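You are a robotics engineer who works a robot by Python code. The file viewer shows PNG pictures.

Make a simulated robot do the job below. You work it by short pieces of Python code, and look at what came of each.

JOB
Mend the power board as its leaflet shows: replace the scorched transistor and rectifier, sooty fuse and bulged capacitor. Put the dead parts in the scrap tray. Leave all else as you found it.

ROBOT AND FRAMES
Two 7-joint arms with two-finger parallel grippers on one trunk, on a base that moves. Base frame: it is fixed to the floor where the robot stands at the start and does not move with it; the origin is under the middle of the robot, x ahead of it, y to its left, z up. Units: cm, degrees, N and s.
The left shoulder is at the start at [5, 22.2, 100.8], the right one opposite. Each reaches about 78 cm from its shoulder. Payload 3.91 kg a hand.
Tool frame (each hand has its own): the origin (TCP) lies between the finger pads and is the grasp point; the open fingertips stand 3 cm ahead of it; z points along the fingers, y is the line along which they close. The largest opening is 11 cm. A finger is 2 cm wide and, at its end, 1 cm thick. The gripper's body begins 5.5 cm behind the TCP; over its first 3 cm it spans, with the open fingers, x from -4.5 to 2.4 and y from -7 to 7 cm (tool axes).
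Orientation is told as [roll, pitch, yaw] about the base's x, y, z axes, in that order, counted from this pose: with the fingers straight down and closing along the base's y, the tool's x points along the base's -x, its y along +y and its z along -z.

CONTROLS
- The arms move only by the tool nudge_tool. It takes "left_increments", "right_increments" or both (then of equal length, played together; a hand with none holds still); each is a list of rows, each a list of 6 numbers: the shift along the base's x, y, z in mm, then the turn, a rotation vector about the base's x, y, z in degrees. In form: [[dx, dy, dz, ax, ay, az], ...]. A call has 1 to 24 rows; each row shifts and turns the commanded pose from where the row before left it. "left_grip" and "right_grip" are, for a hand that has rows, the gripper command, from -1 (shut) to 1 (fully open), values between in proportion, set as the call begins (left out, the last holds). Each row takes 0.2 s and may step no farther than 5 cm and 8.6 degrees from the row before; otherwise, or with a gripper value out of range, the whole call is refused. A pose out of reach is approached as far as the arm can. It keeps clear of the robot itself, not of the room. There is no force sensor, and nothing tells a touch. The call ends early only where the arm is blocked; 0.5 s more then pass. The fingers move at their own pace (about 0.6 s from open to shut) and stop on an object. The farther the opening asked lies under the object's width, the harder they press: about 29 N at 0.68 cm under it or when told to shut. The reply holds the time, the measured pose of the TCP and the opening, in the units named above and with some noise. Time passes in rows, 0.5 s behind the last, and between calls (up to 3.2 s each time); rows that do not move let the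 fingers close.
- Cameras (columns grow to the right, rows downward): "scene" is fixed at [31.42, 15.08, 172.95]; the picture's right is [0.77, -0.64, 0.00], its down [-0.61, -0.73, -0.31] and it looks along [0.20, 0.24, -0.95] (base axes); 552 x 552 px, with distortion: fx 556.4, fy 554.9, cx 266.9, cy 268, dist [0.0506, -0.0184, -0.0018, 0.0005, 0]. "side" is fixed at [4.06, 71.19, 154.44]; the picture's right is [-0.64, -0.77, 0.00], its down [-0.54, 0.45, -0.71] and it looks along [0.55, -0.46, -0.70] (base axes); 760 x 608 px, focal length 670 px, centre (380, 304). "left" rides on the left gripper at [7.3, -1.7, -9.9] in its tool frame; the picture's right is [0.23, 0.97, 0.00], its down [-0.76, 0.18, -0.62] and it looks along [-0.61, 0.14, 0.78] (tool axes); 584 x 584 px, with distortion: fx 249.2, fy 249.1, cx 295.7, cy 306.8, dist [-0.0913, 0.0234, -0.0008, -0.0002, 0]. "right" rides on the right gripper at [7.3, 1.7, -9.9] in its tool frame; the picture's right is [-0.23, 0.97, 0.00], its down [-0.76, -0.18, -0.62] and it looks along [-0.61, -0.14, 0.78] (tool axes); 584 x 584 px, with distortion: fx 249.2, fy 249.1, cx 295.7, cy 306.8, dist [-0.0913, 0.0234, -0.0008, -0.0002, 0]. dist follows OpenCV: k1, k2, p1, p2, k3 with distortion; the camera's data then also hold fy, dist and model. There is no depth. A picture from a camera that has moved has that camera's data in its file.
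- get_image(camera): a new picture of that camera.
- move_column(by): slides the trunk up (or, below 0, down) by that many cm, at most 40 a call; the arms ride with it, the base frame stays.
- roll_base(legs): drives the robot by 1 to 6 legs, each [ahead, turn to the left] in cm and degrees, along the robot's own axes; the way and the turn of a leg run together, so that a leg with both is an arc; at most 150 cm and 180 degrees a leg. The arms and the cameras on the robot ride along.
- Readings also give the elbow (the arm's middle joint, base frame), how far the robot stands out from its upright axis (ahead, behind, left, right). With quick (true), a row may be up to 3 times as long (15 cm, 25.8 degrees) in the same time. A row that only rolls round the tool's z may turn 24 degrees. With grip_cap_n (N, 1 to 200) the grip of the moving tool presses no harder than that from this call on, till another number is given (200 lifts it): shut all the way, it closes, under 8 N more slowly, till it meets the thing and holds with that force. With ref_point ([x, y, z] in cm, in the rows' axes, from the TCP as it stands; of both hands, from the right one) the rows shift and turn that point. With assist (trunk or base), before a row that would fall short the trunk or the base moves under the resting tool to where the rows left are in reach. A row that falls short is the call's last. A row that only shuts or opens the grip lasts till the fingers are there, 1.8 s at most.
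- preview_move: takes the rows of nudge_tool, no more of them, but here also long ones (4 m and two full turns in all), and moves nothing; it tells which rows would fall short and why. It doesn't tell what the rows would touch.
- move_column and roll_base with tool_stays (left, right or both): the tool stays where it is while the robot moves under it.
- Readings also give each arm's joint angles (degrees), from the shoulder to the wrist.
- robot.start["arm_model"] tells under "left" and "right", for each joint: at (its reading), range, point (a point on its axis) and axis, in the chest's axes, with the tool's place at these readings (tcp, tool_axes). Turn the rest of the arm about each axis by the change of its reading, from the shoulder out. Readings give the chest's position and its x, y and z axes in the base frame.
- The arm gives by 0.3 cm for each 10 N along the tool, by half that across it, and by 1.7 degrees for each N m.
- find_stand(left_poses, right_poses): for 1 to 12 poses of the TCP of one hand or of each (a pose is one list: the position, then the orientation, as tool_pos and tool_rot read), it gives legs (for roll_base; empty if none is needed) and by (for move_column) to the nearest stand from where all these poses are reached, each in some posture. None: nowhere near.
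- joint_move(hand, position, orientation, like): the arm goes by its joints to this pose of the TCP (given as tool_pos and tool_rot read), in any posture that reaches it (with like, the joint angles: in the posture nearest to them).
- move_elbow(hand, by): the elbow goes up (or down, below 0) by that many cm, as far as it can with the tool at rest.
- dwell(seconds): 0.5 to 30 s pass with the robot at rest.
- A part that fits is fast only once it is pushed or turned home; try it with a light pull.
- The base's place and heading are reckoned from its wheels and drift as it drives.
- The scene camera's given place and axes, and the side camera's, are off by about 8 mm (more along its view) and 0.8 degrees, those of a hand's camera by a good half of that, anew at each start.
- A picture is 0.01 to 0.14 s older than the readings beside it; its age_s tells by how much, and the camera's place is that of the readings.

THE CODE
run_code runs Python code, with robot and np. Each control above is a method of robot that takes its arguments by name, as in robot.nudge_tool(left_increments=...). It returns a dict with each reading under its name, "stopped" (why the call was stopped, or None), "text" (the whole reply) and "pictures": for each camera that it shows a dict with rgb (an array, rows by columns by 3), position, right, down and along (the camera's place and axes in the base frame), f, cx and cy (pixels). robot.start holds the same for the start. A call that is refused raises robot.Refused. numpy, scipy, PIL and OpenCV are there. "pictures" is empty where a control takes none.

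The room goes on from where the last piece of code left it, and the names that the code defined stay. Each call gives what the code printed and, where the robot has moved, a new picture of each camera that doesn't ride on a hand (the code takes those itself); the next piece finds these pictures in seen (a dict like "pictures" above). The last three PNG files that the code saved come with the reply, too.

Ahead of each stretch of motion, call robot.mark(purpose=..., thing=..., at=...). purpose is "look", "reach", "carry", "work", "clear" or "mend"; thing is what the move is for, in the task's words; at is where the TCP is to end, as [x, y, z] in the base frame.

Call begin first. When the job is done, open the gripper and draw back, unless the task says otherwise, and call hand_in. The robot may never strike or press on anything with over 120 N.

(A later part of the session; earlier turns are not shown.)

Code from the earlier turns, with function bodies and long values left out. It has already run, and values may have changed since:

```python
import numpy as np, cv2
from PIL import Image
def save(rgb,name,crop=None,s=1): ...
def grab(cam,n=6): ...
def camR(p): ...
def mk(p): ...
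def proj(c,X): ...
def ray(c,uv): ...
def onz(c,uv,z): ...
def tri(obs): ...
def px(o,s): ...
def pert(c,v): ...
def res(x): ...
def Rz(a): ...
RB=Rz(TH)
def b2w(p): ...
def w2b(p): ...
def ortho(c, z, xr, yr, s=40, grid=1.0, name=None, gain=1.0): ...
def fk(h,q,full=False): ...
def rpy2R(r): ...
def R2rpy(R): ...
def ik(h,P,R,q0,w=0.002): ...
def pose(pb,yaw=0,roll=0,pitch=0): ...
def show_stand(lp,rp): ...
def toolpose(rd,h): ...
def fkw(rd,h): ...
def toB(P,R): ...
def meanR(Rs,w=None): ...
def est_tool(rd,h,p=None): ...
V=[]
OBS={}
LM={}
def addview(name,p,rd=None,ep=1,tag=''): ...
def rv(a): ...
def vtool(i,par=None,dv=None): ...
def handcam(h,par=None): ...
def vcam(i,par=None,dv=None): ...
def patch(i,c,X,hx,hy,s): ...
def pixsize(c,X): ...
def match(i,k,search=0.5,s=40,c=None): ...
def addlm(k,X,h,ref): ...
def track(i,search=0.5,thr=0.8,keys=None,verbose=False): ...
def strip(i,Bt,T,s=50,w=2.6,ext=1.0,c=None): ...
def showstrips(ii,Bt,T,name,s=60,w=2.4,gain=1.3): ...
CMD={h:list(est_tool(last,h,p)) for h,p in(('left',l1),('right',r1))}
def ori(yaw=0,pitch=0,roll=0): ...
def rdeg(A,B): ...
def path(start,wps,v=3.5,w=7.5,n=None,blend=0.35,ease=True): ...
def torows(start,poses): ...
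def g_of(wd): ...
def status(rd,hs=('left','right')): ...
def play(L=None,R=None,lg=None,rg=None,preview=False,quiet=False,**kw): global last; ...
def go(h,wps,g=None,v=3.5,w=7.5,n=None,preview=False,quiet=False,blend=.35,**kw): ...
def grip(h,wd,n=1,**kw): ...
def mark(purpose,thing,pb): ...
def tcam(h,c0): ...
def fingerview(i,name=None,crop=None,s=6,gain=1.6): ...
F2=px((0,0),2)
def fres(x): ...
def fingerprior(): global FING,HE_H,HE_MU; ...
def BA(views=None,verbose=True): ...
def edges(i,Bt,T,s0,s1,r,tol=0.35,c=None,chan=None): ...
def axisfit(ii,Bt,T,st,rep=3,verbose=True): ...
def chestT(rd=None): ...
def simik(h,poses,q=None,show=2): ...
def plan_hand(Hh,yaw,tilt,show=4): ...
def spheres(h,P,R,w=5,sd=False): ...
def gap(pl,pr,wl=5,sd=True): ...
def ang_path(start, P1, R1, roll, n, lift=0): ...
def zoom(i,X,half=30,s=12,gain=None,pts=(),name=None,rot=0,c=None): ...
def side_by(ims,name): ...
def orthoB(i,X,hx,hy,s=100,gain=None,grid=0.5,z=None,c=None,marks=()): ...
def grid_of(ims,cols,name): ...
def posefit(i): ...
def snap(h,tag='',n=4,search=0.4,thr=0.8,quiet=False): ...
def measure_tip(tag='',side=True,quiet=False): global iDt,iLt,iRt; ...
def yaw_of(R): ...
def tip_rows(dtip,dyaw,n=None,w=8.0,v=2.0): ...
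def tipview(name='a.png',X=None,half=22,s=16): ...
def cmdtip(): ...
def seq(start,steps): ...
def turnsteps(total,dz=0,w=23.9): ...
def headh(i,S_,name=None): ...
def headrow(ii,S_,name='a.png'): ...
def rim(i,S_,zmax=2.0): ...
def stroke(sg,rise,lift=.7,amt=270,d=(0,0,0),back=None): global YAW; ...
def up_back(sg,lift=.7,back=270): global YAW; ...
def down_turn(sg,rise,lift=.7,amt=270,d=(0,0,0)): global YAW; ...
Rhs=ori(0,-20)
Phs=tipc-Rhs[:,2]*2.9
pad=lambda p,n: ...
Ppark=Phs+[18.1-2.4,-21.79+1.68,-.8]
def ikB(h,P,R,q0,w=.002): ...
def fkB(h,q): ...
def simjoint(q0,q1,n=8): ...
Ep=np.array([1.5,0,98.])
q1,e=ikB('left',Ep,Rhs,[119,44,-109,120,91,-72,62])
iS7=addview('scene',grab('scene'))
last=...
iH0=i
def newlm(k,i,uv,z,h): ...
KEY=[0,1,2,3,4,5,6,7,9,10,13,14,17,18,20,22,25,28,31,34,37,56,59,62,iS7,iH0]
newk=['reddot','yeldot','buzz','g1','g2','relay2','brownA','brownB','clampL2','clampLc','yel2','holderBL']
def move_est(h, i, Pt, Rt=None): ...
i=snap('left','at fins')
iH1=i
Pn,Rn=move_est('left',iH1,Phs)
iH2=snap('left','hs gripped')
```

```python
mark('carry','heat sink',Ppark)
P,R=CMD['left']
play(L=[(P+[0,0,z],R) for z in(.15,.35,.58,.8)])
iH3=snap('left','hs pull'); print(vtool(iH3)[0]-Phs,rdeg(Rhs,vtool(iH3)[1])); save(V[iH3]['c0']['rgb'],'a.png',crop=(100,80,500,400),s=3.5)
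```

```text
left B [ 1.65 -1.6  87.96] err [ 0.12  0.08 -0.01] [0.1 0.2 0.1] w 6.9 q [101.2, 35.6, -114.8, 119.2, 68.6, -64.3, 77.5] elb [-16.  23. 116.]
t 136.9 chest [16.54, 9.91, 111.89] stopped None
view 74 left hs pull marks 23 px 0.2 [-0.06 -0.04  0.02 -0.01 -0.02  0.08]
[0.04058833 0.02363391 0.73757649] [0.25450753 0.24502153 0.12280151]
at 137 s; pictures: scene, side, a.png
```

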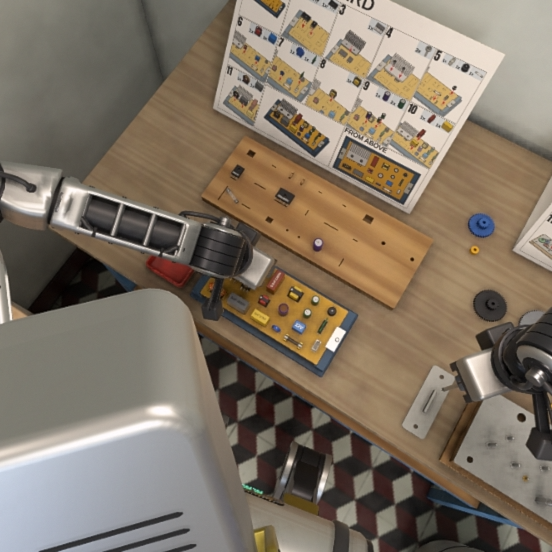

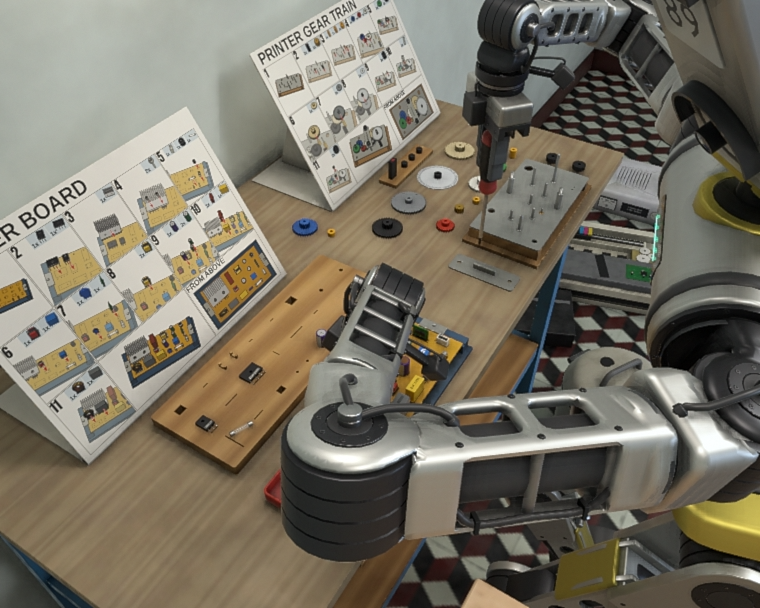

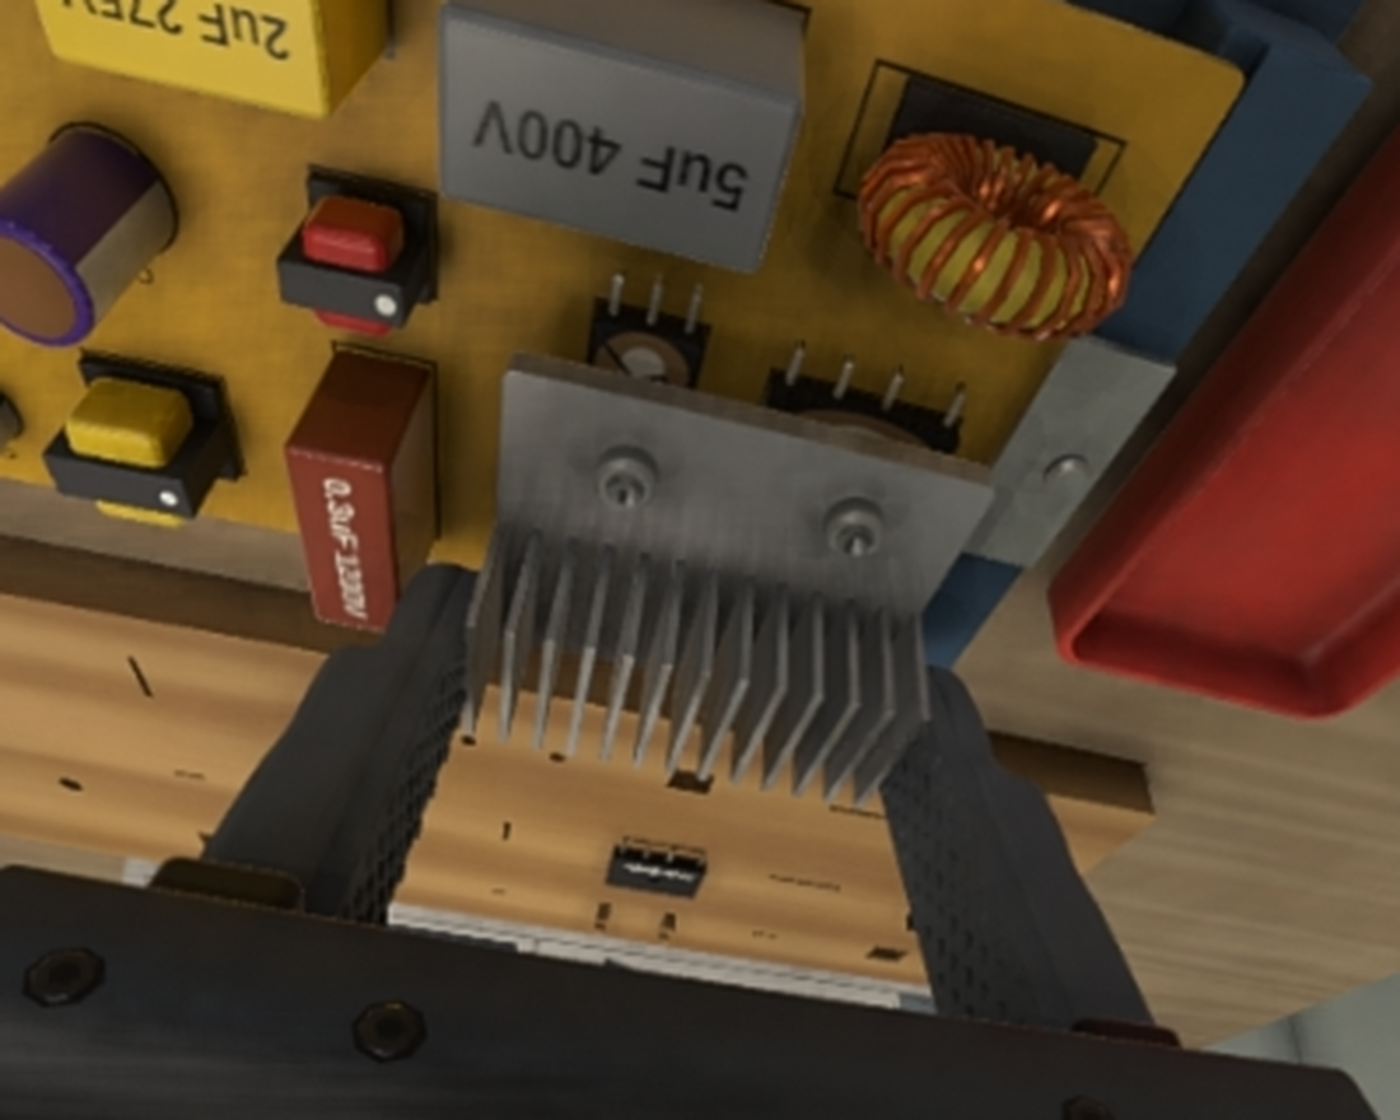

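```python
P,R=CMD['left']
go('left',[(P+[0,0,4.2],R),(P+[7,-4.5,4.6],R)],v=2.0)
iH4=snap('left','hs carried'); iR8=snap('right','watch'); iS8=addview('scene',grab('scene')); iD8=addview('side',grab('side'))
save(V[iH4]['c0']['rgb'],'a.png',s=2.3); zoom(iR8,vtool(iH4)[0]+[0,0,-3],50,12,name='b.png')
```

```text
left B [ 8.59 -6.15 92.56] err [ 0.05  0.04 -0.  ] [ 0.  -0.2  0.3] w 6.9 q [103.4, 23.4, -108.3, 101.8, 80.2, -67.0, 69.3] elb [-13.  18. 118.]
t 139.0 chest [16.54, 9.82, 111.58] stopped None
view 75 left hs carried marks 16 px 0.3 [-0.06 -0.03  0.01  0.08 -0.01 -0.02]
view 76 right watch marks 12 px 0.32 [-0.05  0.02 -0.02 -0.03  0.05  0.01]
at 139 s; pictures: scene, side, a.png, b.png
```

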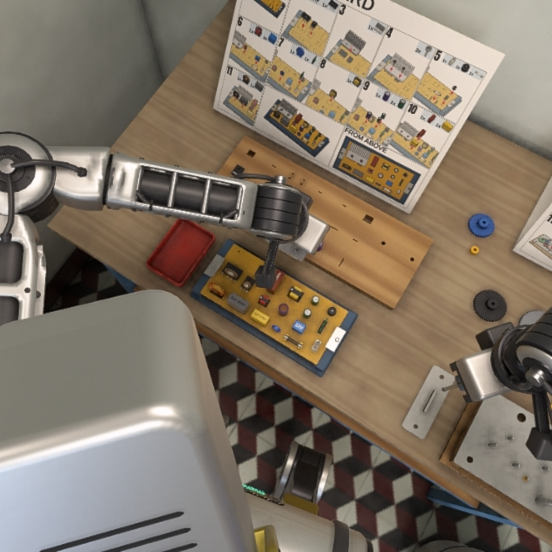

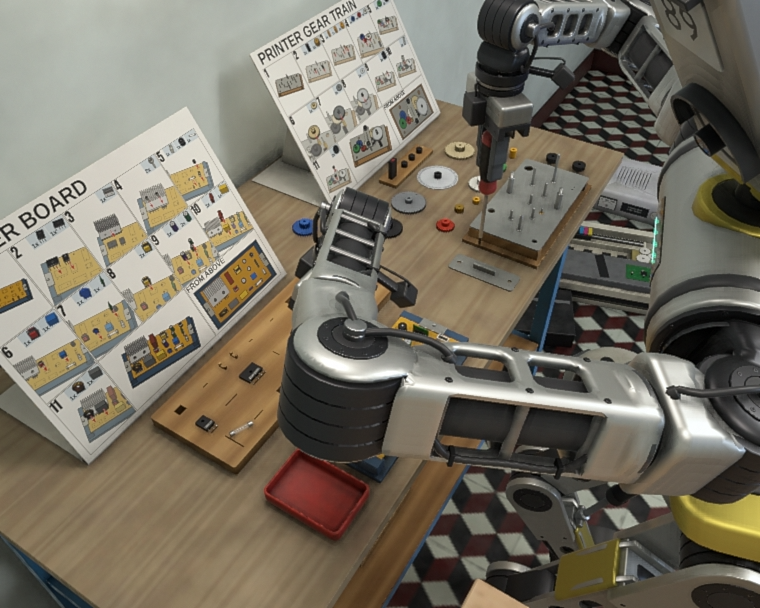

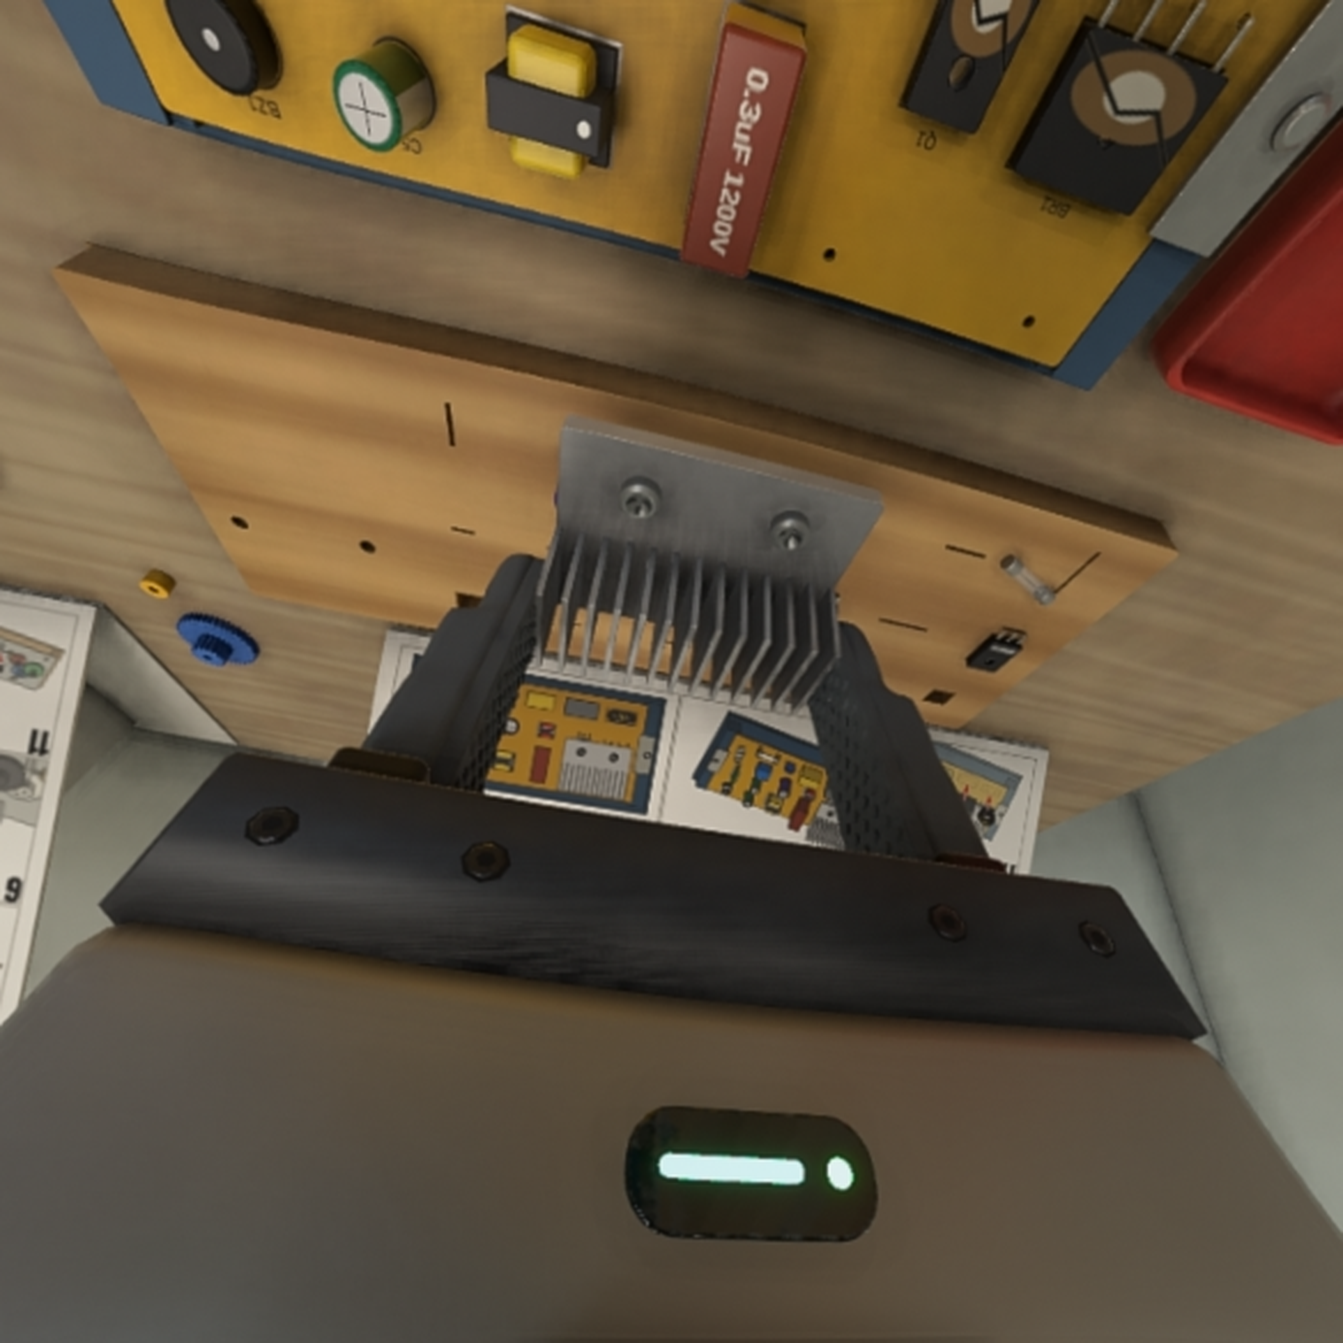

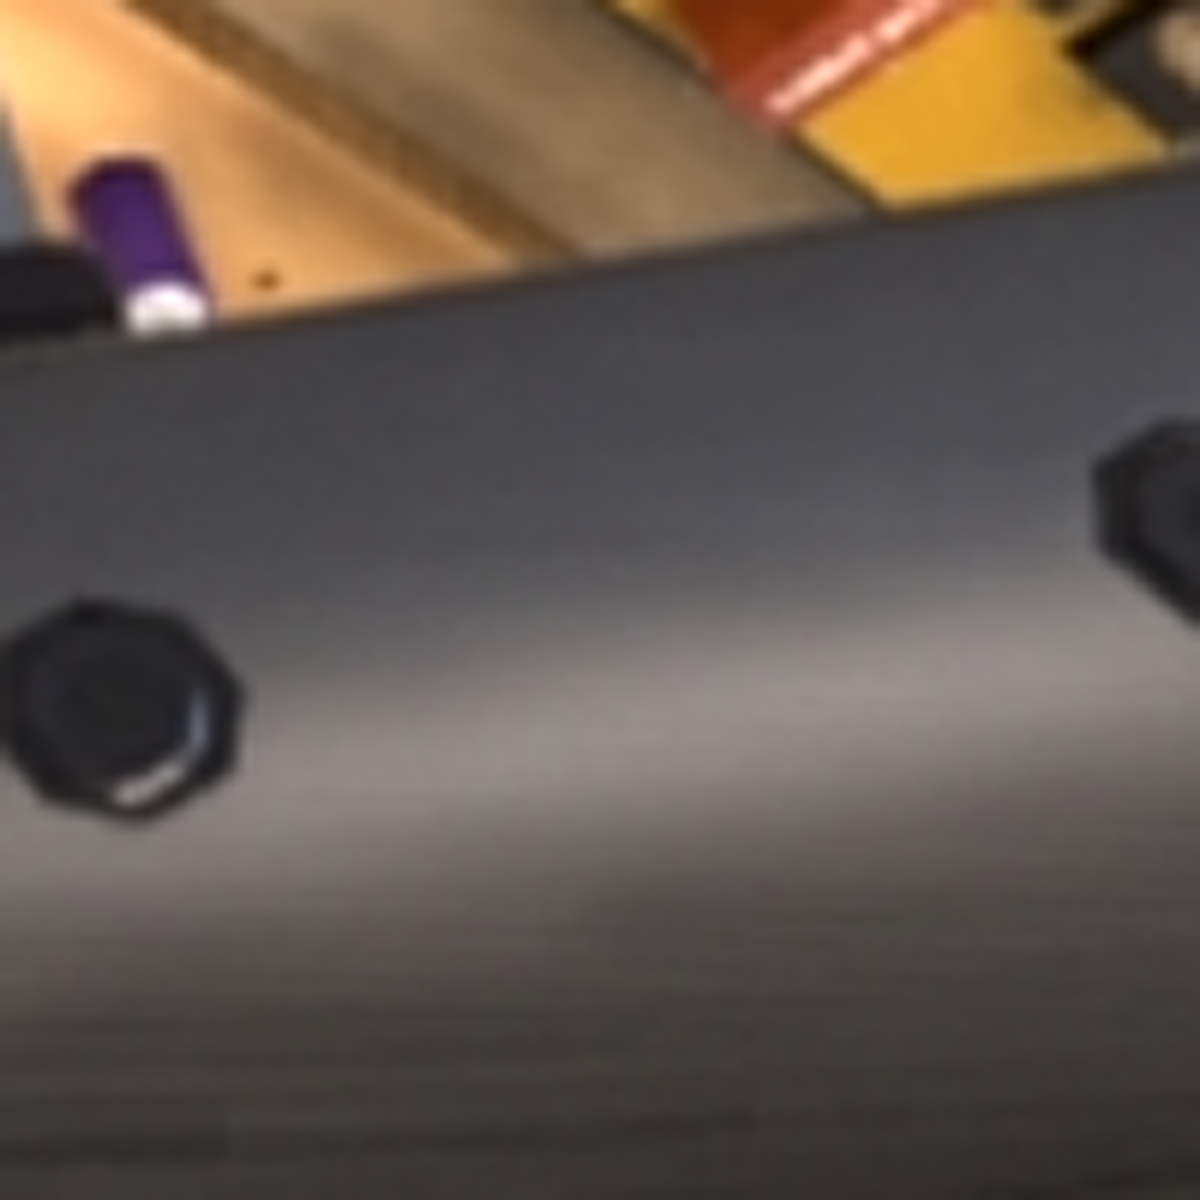

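```python
F23=px((0,0),2.3); KEY+=[iH3,iH4,iR8,iS8]
for k,uv,z,h in[('ph1',(1028,321),82.58,(.35,.35)),('ph2',(829,254),82.58,(.35,.35)),('tQ1',(926,139),82.58,(.3,.4)),('tBR1',(1055,207),82.58,(.3,.5)),('tC5',(409,147),82.58,(.25,.35)),('tBZ',(266,107),82.58,(.25,.45)),
  ('pcbBL',(1058,364),82.58,(.4,.4))]:
    newlm(k,iH4,F23(*uv),z,h)
for k,uv in[('oldQ',(961,73)),('oldB',(1133,95))]: newlm(k,iH4,F23(*uv),83.08,(.45,.45) if k=='oldQ' else (.8,.9))
nk=['ph1','ph2','tQ1','tBR1','tC5','tBZ','pcbBL','oldQ','oldB']
for rep in range(2):
    print([track(i,.35,.8,keys=nk if i>=iH4 else ['tC5','tBZ','pcbBL']) for i in KEY]); BA(KEY,verbose=7 if rep else False)
print({k:(LM[k]['X'].round(2).tolist(),sum((i,k) in OBS for i in KEY)) for k in nk+['peg1','peg2']})
c=vcam(iH2); print({k:np.round(proj(c,LM[k]['X'])[0]-OBS[(iH2,k)][0],1).tolist() for k in LM if (iH2,k) in OBS})
grid_of([orthoB(i,np.array([0.5,-1.7,z]),3.8,4.6,80,grid=.5) for i,z in((iH4,82.58),(iH4,83.08),(iS8,83.08),(iH3,83.08))],2,'a.png')
```

```text
[1, 0, 1, 0, 2, 1, 0, 1, 0, 1, 0, 1, 1, 1, 0, 1, 1, 1, 1, 1, 1, 1, 0, 1, 1, 2, 2, 2, 1, 0, 1, 5]
[1, 0, 1, 0, 1, 1, 0, 1, 1, 1, 1, 1, 1, 2, 0, 2, 1, 1, 1, 1, 1, 1, 0, 2, 1, 2, 2, 2, 1, 0, 1, 5]
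left [-0.01  0.02  0.04  0.31 -0.15  0.01] sd [0.02 0.01 0.04 0.04 0.04 0.05]
right [ 0.27  0.02  0.29  0.03 -0.33  0.16] sd [0.02 0.01 0.04 0.03 0.04 0.05]
71 left over hs 34 med px 0.13 [-0.01 -0.05  0.07  0.   -0.03  0.02]
72 left at fins 27 med px 0.13 [-0.02  0.01  0.03  0.    0.02  0.04]
73 left hs gripped 26 med px 0.23 [-0.02 -0.01 -0.01 -0.03  0.03  0.04]
74 left hs pull 24 med px 0.15 [-0.04 -0.04  0.02 -0.01  0.01  0.05]
75 left hs carried 25 med px 0.19 [-0.04 -0.03 -0.    0.08 -0.03 -0.06]
76 right watch 13 med px 0.27 [-0.03  0.   -0.01 -0.02  0.03 -0.01]
77 scene  5 med px 0.35 [0. 0. 0. 0. 0. 0.]
{'ph1': ([3.13, 1.05, 82.7], 2), 'ph2': ([3.17, -4.5, 82.59], 1), 'tQ1': ([1.03, -2.62, 79.81], 2), 'tBR1': ([0.92, 0.02, 82.67], 3), 'tC5': ([3.29, -14.26, 82.76], 9), 'tBZ': ([3.31, -17.39, 82.81], 17), 'pcbBL': ([3.87, 2.61, 82.65], 9), 'oldQ': ([-0.43, -3.39, 83.08], 1), 'oldB': ([-0.92, -0.02, 83.09], 1), 'peg1': ([18.12, -19.01, 81.75], 20), 'peg2': ([18.14, -24.62, 81.76], 13)}
{'sq1': [-0.2, 0.1], 'sq2': [-0.2, 0.0], 'holeA': [-0.0, 0.1], 'holeB': [-0.7, -0.2], 'peg1': [0.2, 0.0], 'peg2': [0.2, -0.1], 's1': [-0.1, 0.1], 's2': [-0.1, 0.0], 's4': [-0.0, -0.1], 'green1': [-0.2, 0.4], 'green2': [0.5, 0.4], 'yel': [-0.0, -0.2], 'grey': [-1.8, -0.9], 'brown': [0.3, 1.2], 'rackFL': [-0.2, 0.0], 'pcbFL': [0.8, -0.5], 's5': [2.0, 0.3], 's6': [-0.1, -0.1], 'reddot': [0.1, -0.0], 'yeldot': [0.1, -0.1], 'g2': [0.3, -0.1], 'brownA': [0.0, -0.1], 'brownB': [0.1, 0.3], 'clampLc': [-0.6, -1.4], 'tC5': [-0.3, -0.0], 'tBZ': [-1.3, 0.5]}
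at 139 s; pictures: a.png
```

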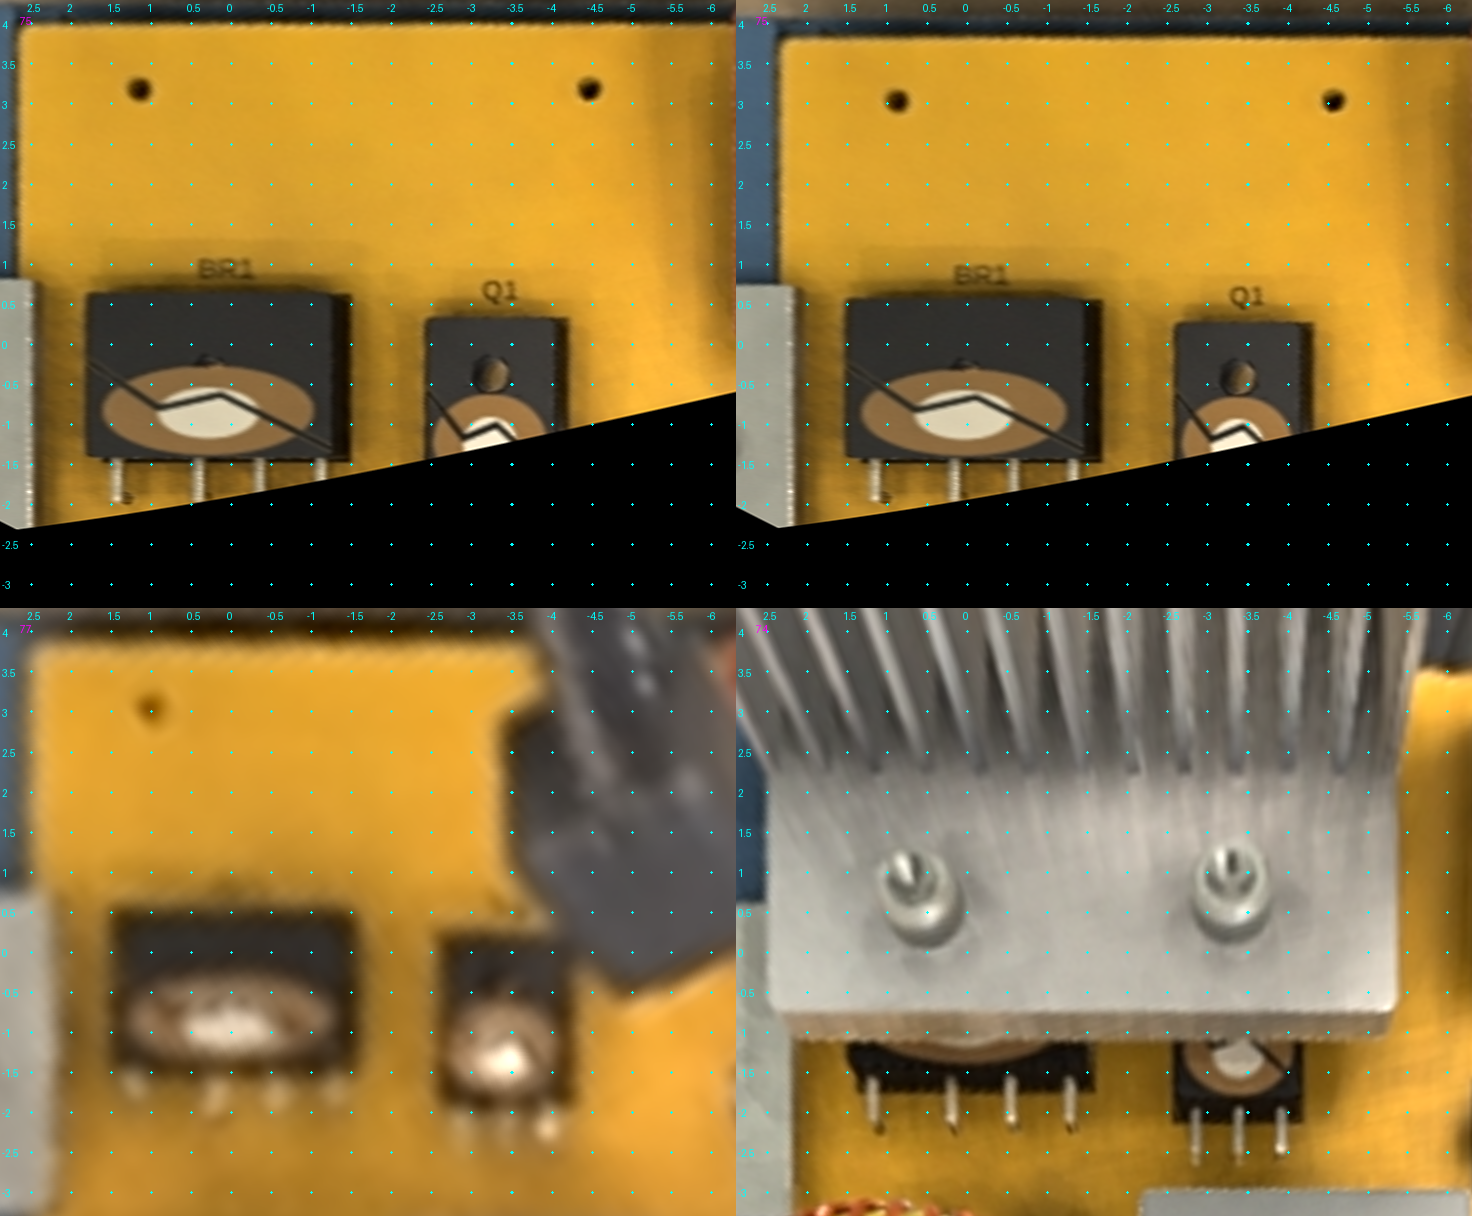

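```python
for k in('tQ1','ph1'):
    for i in KEY:
        if i!=iH4: OBS.pop((i,k),None)
    LM[k]['X']=onz(vcam(iH4),LM[k]['uv'],82.62)
LM['ph2']['X']=onz(vcam(iH4),LM['ph2']['uv'],82.62)
for k in('grey','brown','clampLc','rackFL','rackFR','capO','capN','green1','green2','oldQ','oldB','trN'): LM[k]['on']=False
PG,RG=vtool(iH2); HS_G=(PG.copy(),RG.copy())
off=(LM['peg1']['X']+LM['peg2']['X'])/2-(LM['ph1']['X']+LM['ph2']['X'])/2; off[2]=81.75-83.12; print(off,LM['ph1']['X'],LM['ph2']['X'])
HS_PARK=PG+off
Pn,Rn=move_est('left',iH4,HS_PARK+[0,0,1.5],RG)
go('left',[(Pn+[-1,1.5,3.5],Rn),(Pn,Rn)],v=2.5,preview=True)
go('left',[(Pn+[-1,1.5,3.5],Rn),(Pn,Rn)],v=2.5)
iH5=snap('left','hs over rack'); iR9=snap('right','watch'); print(vtool(iH5)[0]-HS_PARK,rdeg(RG,vtool(iH5)[1]))
save(V[iH5]['c0']['rgb'],'a.png',s=2.3); save(V[iR9]['c0']['rgb'],'b.png',s=2)
```

```text
[ 14.96912898 -20.10953482  -1.37      ] [ 3.15693836  1.09363656 82.62      ] [ 3.15971097 -4.50273072 82.62      ]
preview: every row is in reach
left B [ 16.59 -21.95  87.32] err [ 0.08 -0.12 -0.1 ] [ 0.1 -0.1 -0.3] w 6.9 q [90.3, -12.4, -106.1, 56.5, 81.6, -66.5, 60.8] elb [ -8.   0. 112.]
t 141.1 chest [16.52, 9.86, 111.9] stopped None
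view 79 left hs over rack marks 4 px 0.16 [ 0.06  0.05  0.02  0.01 -0.01 -0.01]
view 80 right watch marks 9 px 0.19 [-0.02  0.04 -0.02 -0.02  0.01  0.08]
[ 0.12489974 -0.07002015  1.43548203] [ 0.0462771   0.04619973 -0.40122149]
at 141 s; pictures: scene, side, a.png, b.png
```

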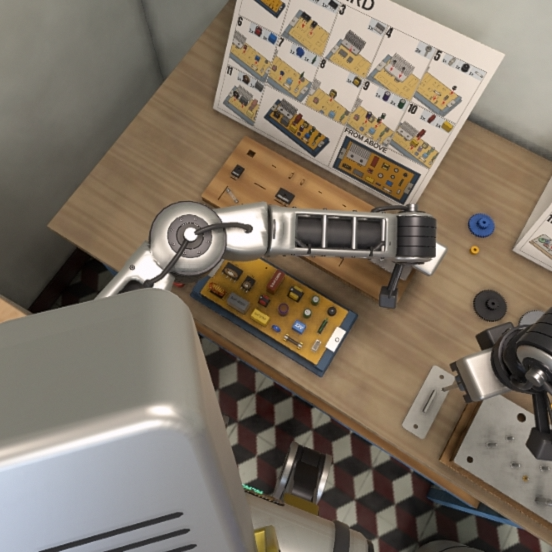

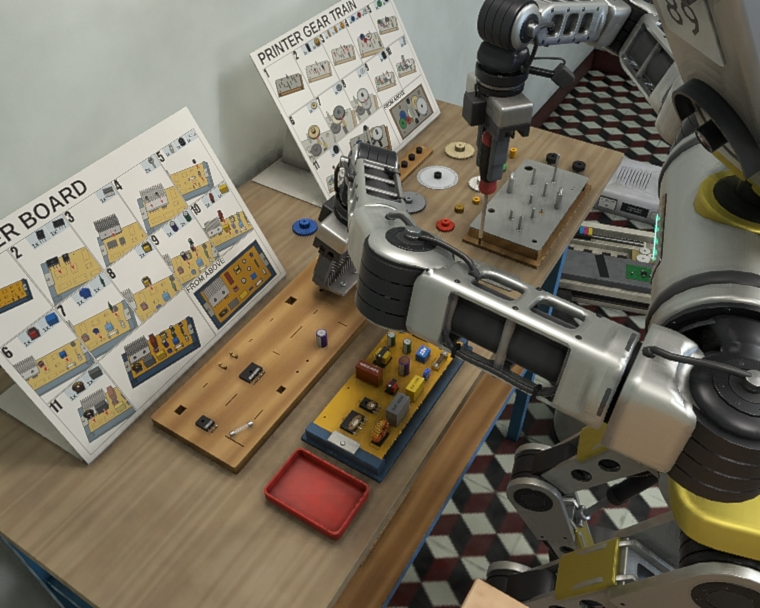

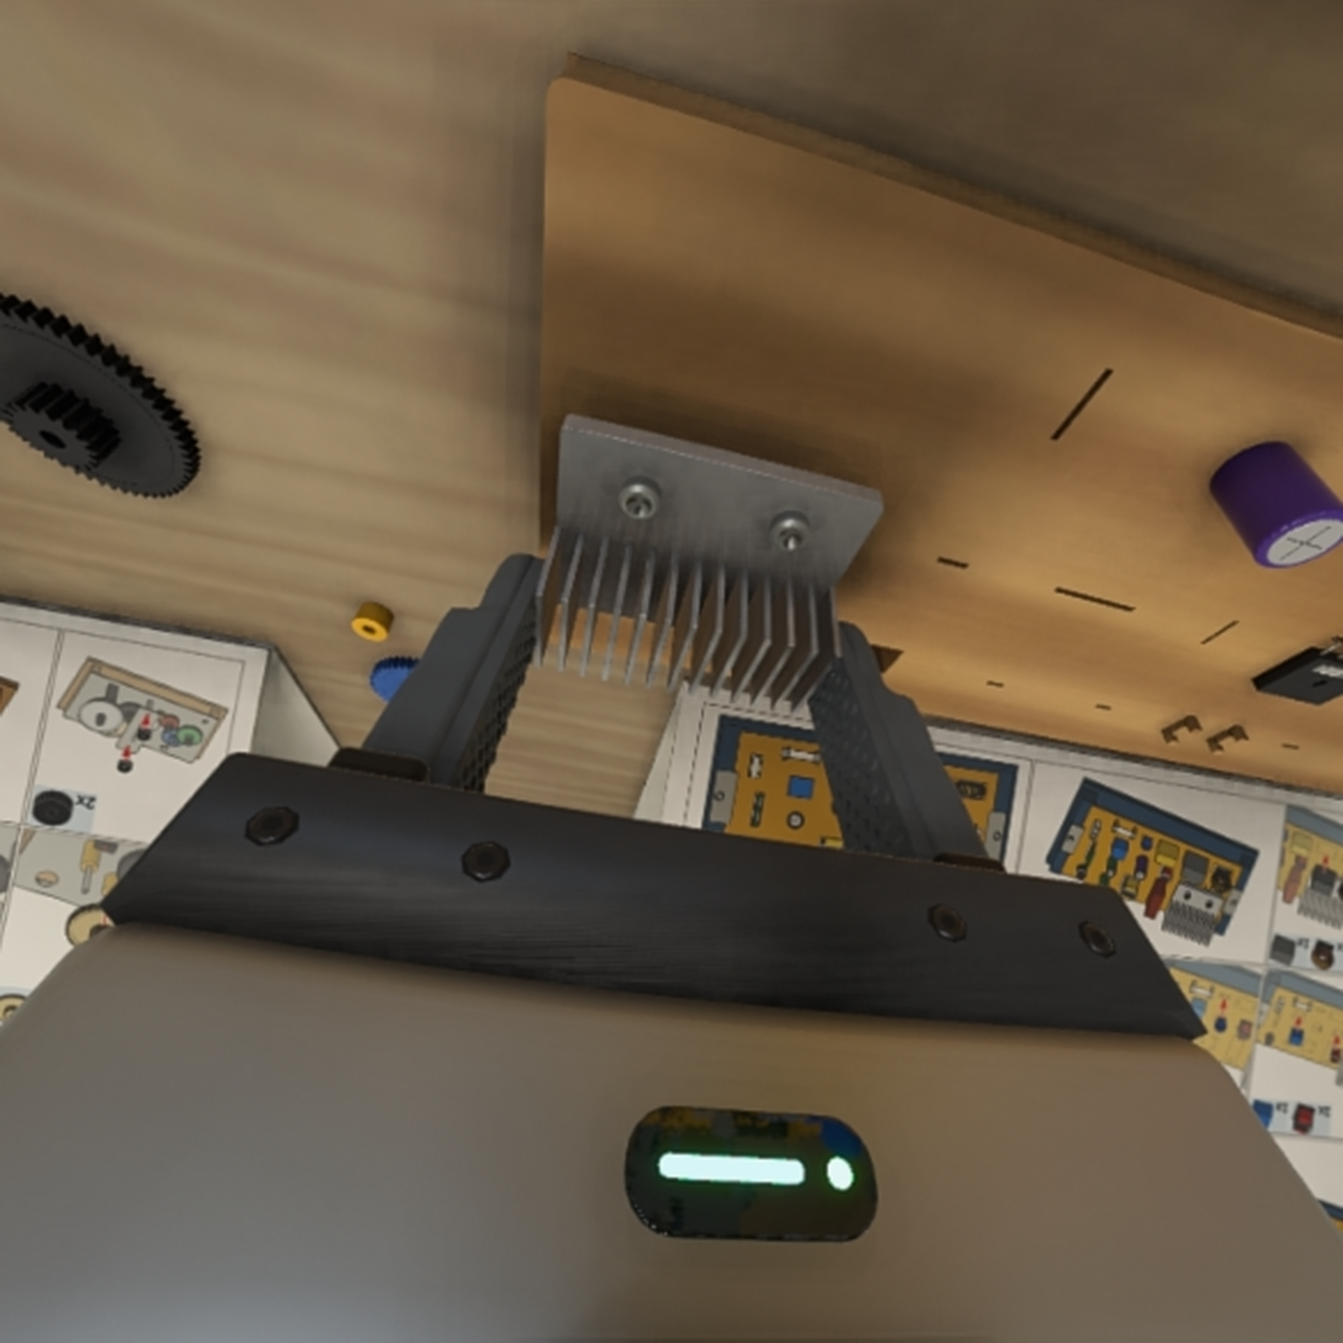

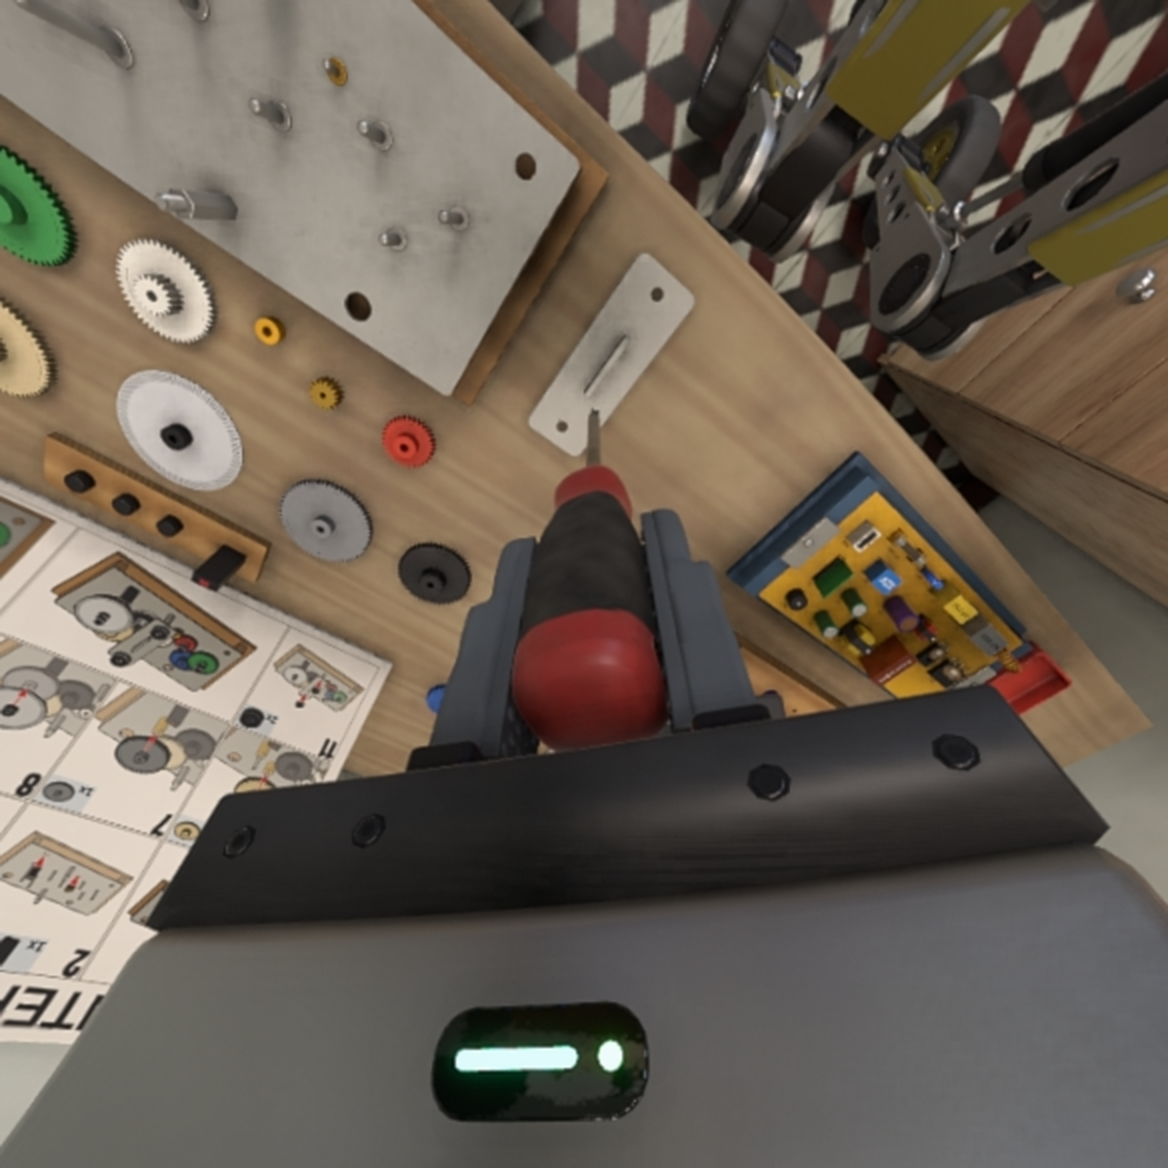

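```python
KEY.append(iH5)
for k,uv,z,h in[('s8',(953,563),81.75,(.35,.8)),('s9',(995,684),81.75,(.4,.7)),('s10',(1103,707),81.75,(.4,.7)),('s4b',(1082,404),81.75,(1.1,.35))]: newlm(k,iH5,F23(*uv),z,h)
newlm('rFR',iH5,F23(552,83),81.75,(.4,.4)); newlm('ygear',iH5,F23(371,628),81.2,(.7,.7))
nk=['s8','s9','s10','s4b','rFR','ygear']
for rep in range(2):
    print([track(i,.4,.85,keys=nk) for i in KEY]); BA(KEY,verbose=1 if rep else False)
print({k:(LM[k]['X'].round(2).tolist(),sum((i,k) in OBS for i in KEY)) for k in nk+['peg1','peg2','ph1','ph2']})
PG,RG=vtool(iH2); HS_G=(PG.copy(),RG.copy())
off=(LM['peg1']['X']+LM['peg2']['X'])/2-(onz(vcam(iH4),LM['ph1']['uv'],82.62)+onz(vcam(iH4),LM['ph2']['uv'],82.62))/2; off[2]=81.75-83.12
HS_PARK=PG+off; print(vtool(iH5)[0]-HS_PARK,rdeg(RG,vtool(iH5)[1]))
Pn,Rn=move_est('left',iH5,HS_PARK,Rz(.15)@RG)
play(L=[(Pn+[0,0,z],Rn) for z in(1.25,1.0,.75,.5,.28)])
iH6=snap('left','hs in rack'); print(vtool(iH6)[0]-HS_PARK,rdeg(RG,vtool(iH6)[1]))
side_by([Image.fromarray(np.clip(V[i]['c0']['rgb']*1.4,0,255).astype(np.uint8)).crop((215,160,405,330)).resize((760,680),Image.BICUBIC) for i in(iH5,iH6)],'a.png')
```

```text
[5, 4, 2, 0, 4, 3, 3, 0, 4, 1, 4, 0, 1, 3, 4, 3, 0, 0, 4, 4, 4, 4, 4, 4, 5, 5, 3, 2, 3, 3, 0, 5, 0]
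[5, 5, 2, 0, 4, 3, 3, 0, 4, 1, 4, 0, 1, 3, 4, 3, 0, 0, 4, 4, 4, 4, 4, 4, 5, 5, 4, 2, 3, 3, 0, 5, 0]
left [-0.01  0.02  0.04  0.31 -0.16  0.03] sd [0.02 0.01 0.04 0.04 0.04 0.05]
right [ 0.27  0.02  0.29  0.03 -0.33  0.18] sd [0.02 0.01 0.04 0.03 0.04 0.05]
79 left hs over rack 10 med px 0.07 [ 0.06  0.06  0.    0.02 -0.03 -0.01]
{'s8': ([15.99, -14.67, 81.75], 22), 's9': ([20.68, -9.82, 81.75], 19), 's10': ([20.68, -4.93, 81.75], 20), 's4b': ([11.08, -14.7, 81.77], 25), 'rFR': ([8.81, -26.09, 81.69], 3), 'ygear': ([25.71, -33.02, 80.82], 10), 'peg1': ([18.11, -19.02, 81.75], 20), 'peg2': ([18.13, -24.63, 81.75], 13), 'ph1': ([3.15, 1.09, 82.62], 1), 'ph2': ([3.16, -4.51, 82.62], 1)}
[ 0.12476458 -0.05459932  1.4133821 ] [ 0.06564463  0.00999761 -0.39730275]
left B [ 16.42 -21.9   86.42] err [ 0.04 -0.13  0.14] [ 0.2 -0.2  0. ] w 6.9 q [88.7, -12.8, -107.3, 56.1, 80.4, -65.3, 62.3] elb [ -8.   0. 112.]
t 142.3 chest [16.52, 9.86, 112.67] stopped None
view 81 left hs in rack marks 10 px 0.11 [ 0.02  0.02 -0.02  0.04 -0.06 -0.06]
[-0.07383012 -0.01948604  0.46430645] [ 0.14859448 -0.11586503  0.36110387]
at 142 s; pictures: scene, side, a.png
```

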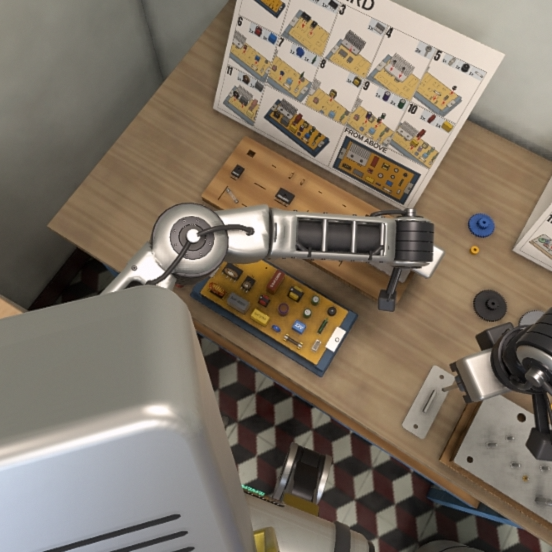

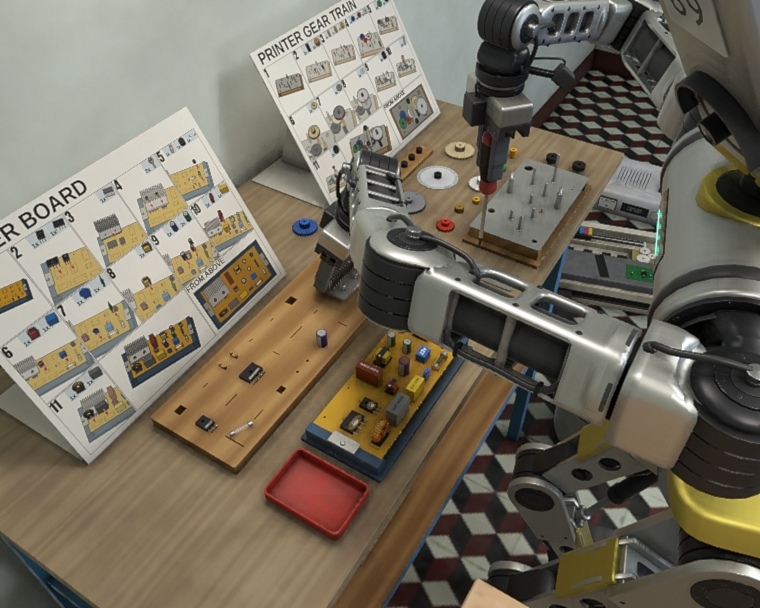

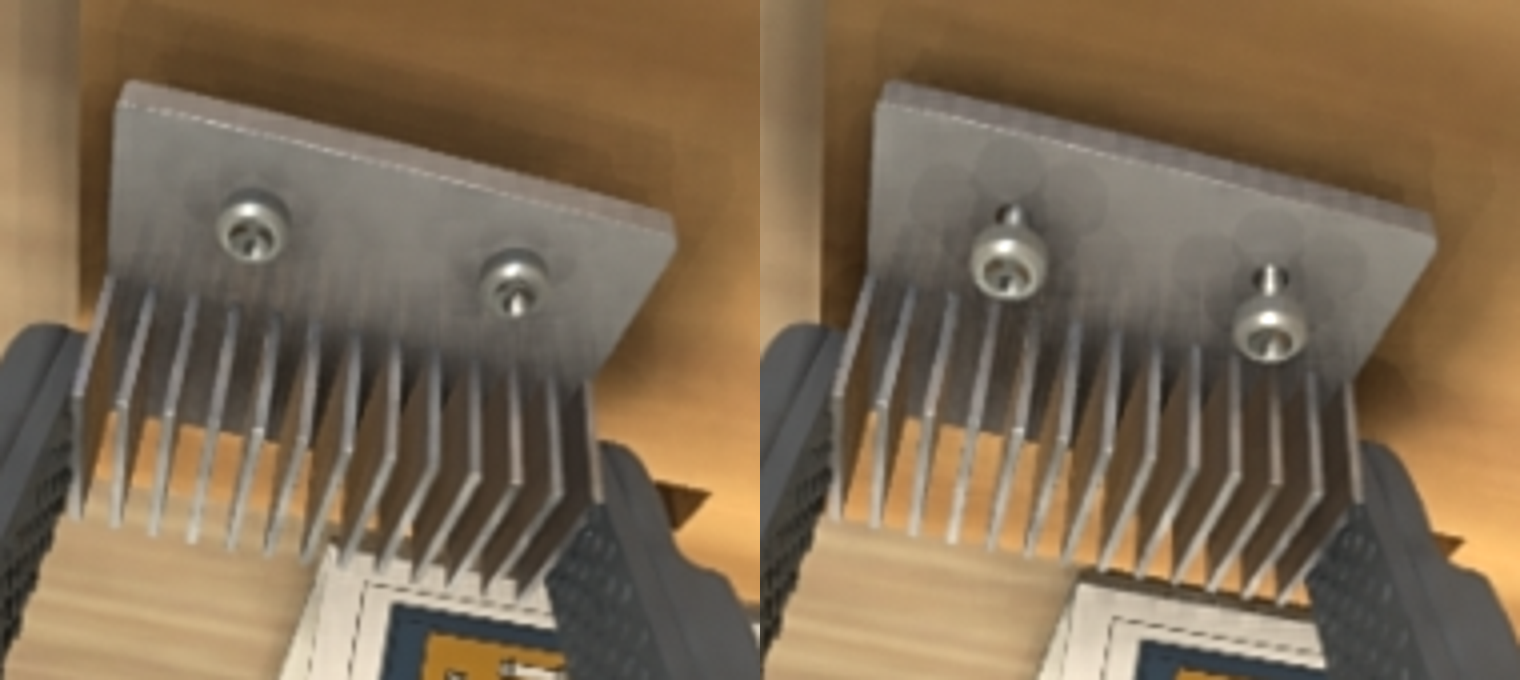

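```python
P,R=CMD['left']; R2=Rz(-.2)@R
play(L=[(P+[.04,.01,.12],R2),(P+[.075,.02,.12],R2),(P+[.075,.02,-.02],R2),(P+[.075,.02,-.15],R2),(P+[.075,.02,-.25],R2)])
iH7=snap('left','hs in rack'); print(vtool(iH7)[0]-HS_PARK,rdeg(RG,vtool(iH7)[1]))
def crops(ii,box,s,name='a.png',gain=1.4): side_by([Image.fromarray(np.clip(V[i]['c0']['rgb']*gain,0,255).astype(np.uint8)).crop(box).resize((int((box[2]-box[0])*s),int((box[3]-box[1])*s)),Image.BICUBIC) for i in ii],name)
crops([iH6,iH7],(215,160,405,330),4)
iD9=addview('side',grab('side')); zoom(iD9,HS_PARK+[0,0,-3],30,14,name='b.png')
```

```text
left B [ 16.48 -21.82  86.04] err [ 0.02 -0.06  0.01] [-0.  -0.1  0.2] w 6.9 q [88.3, -12.6, -107.3, 56.0, 80.2, -64.9, 62.1] elb [ -7.  -0. 111.]
t 143.5 chest [16.55, 9.85, 112.66] stopped None
view 82 left hs in rack marks 10 px 0.13 [ 0.01  0.   -0.03  0.01 -0.01 -0.07]
[-0.0167086   0.00718198  0.13826344] [-0.11727644 -0.02569395  0.30940236]
at 144 s; pictures: scene, side, a.png, b.png
```

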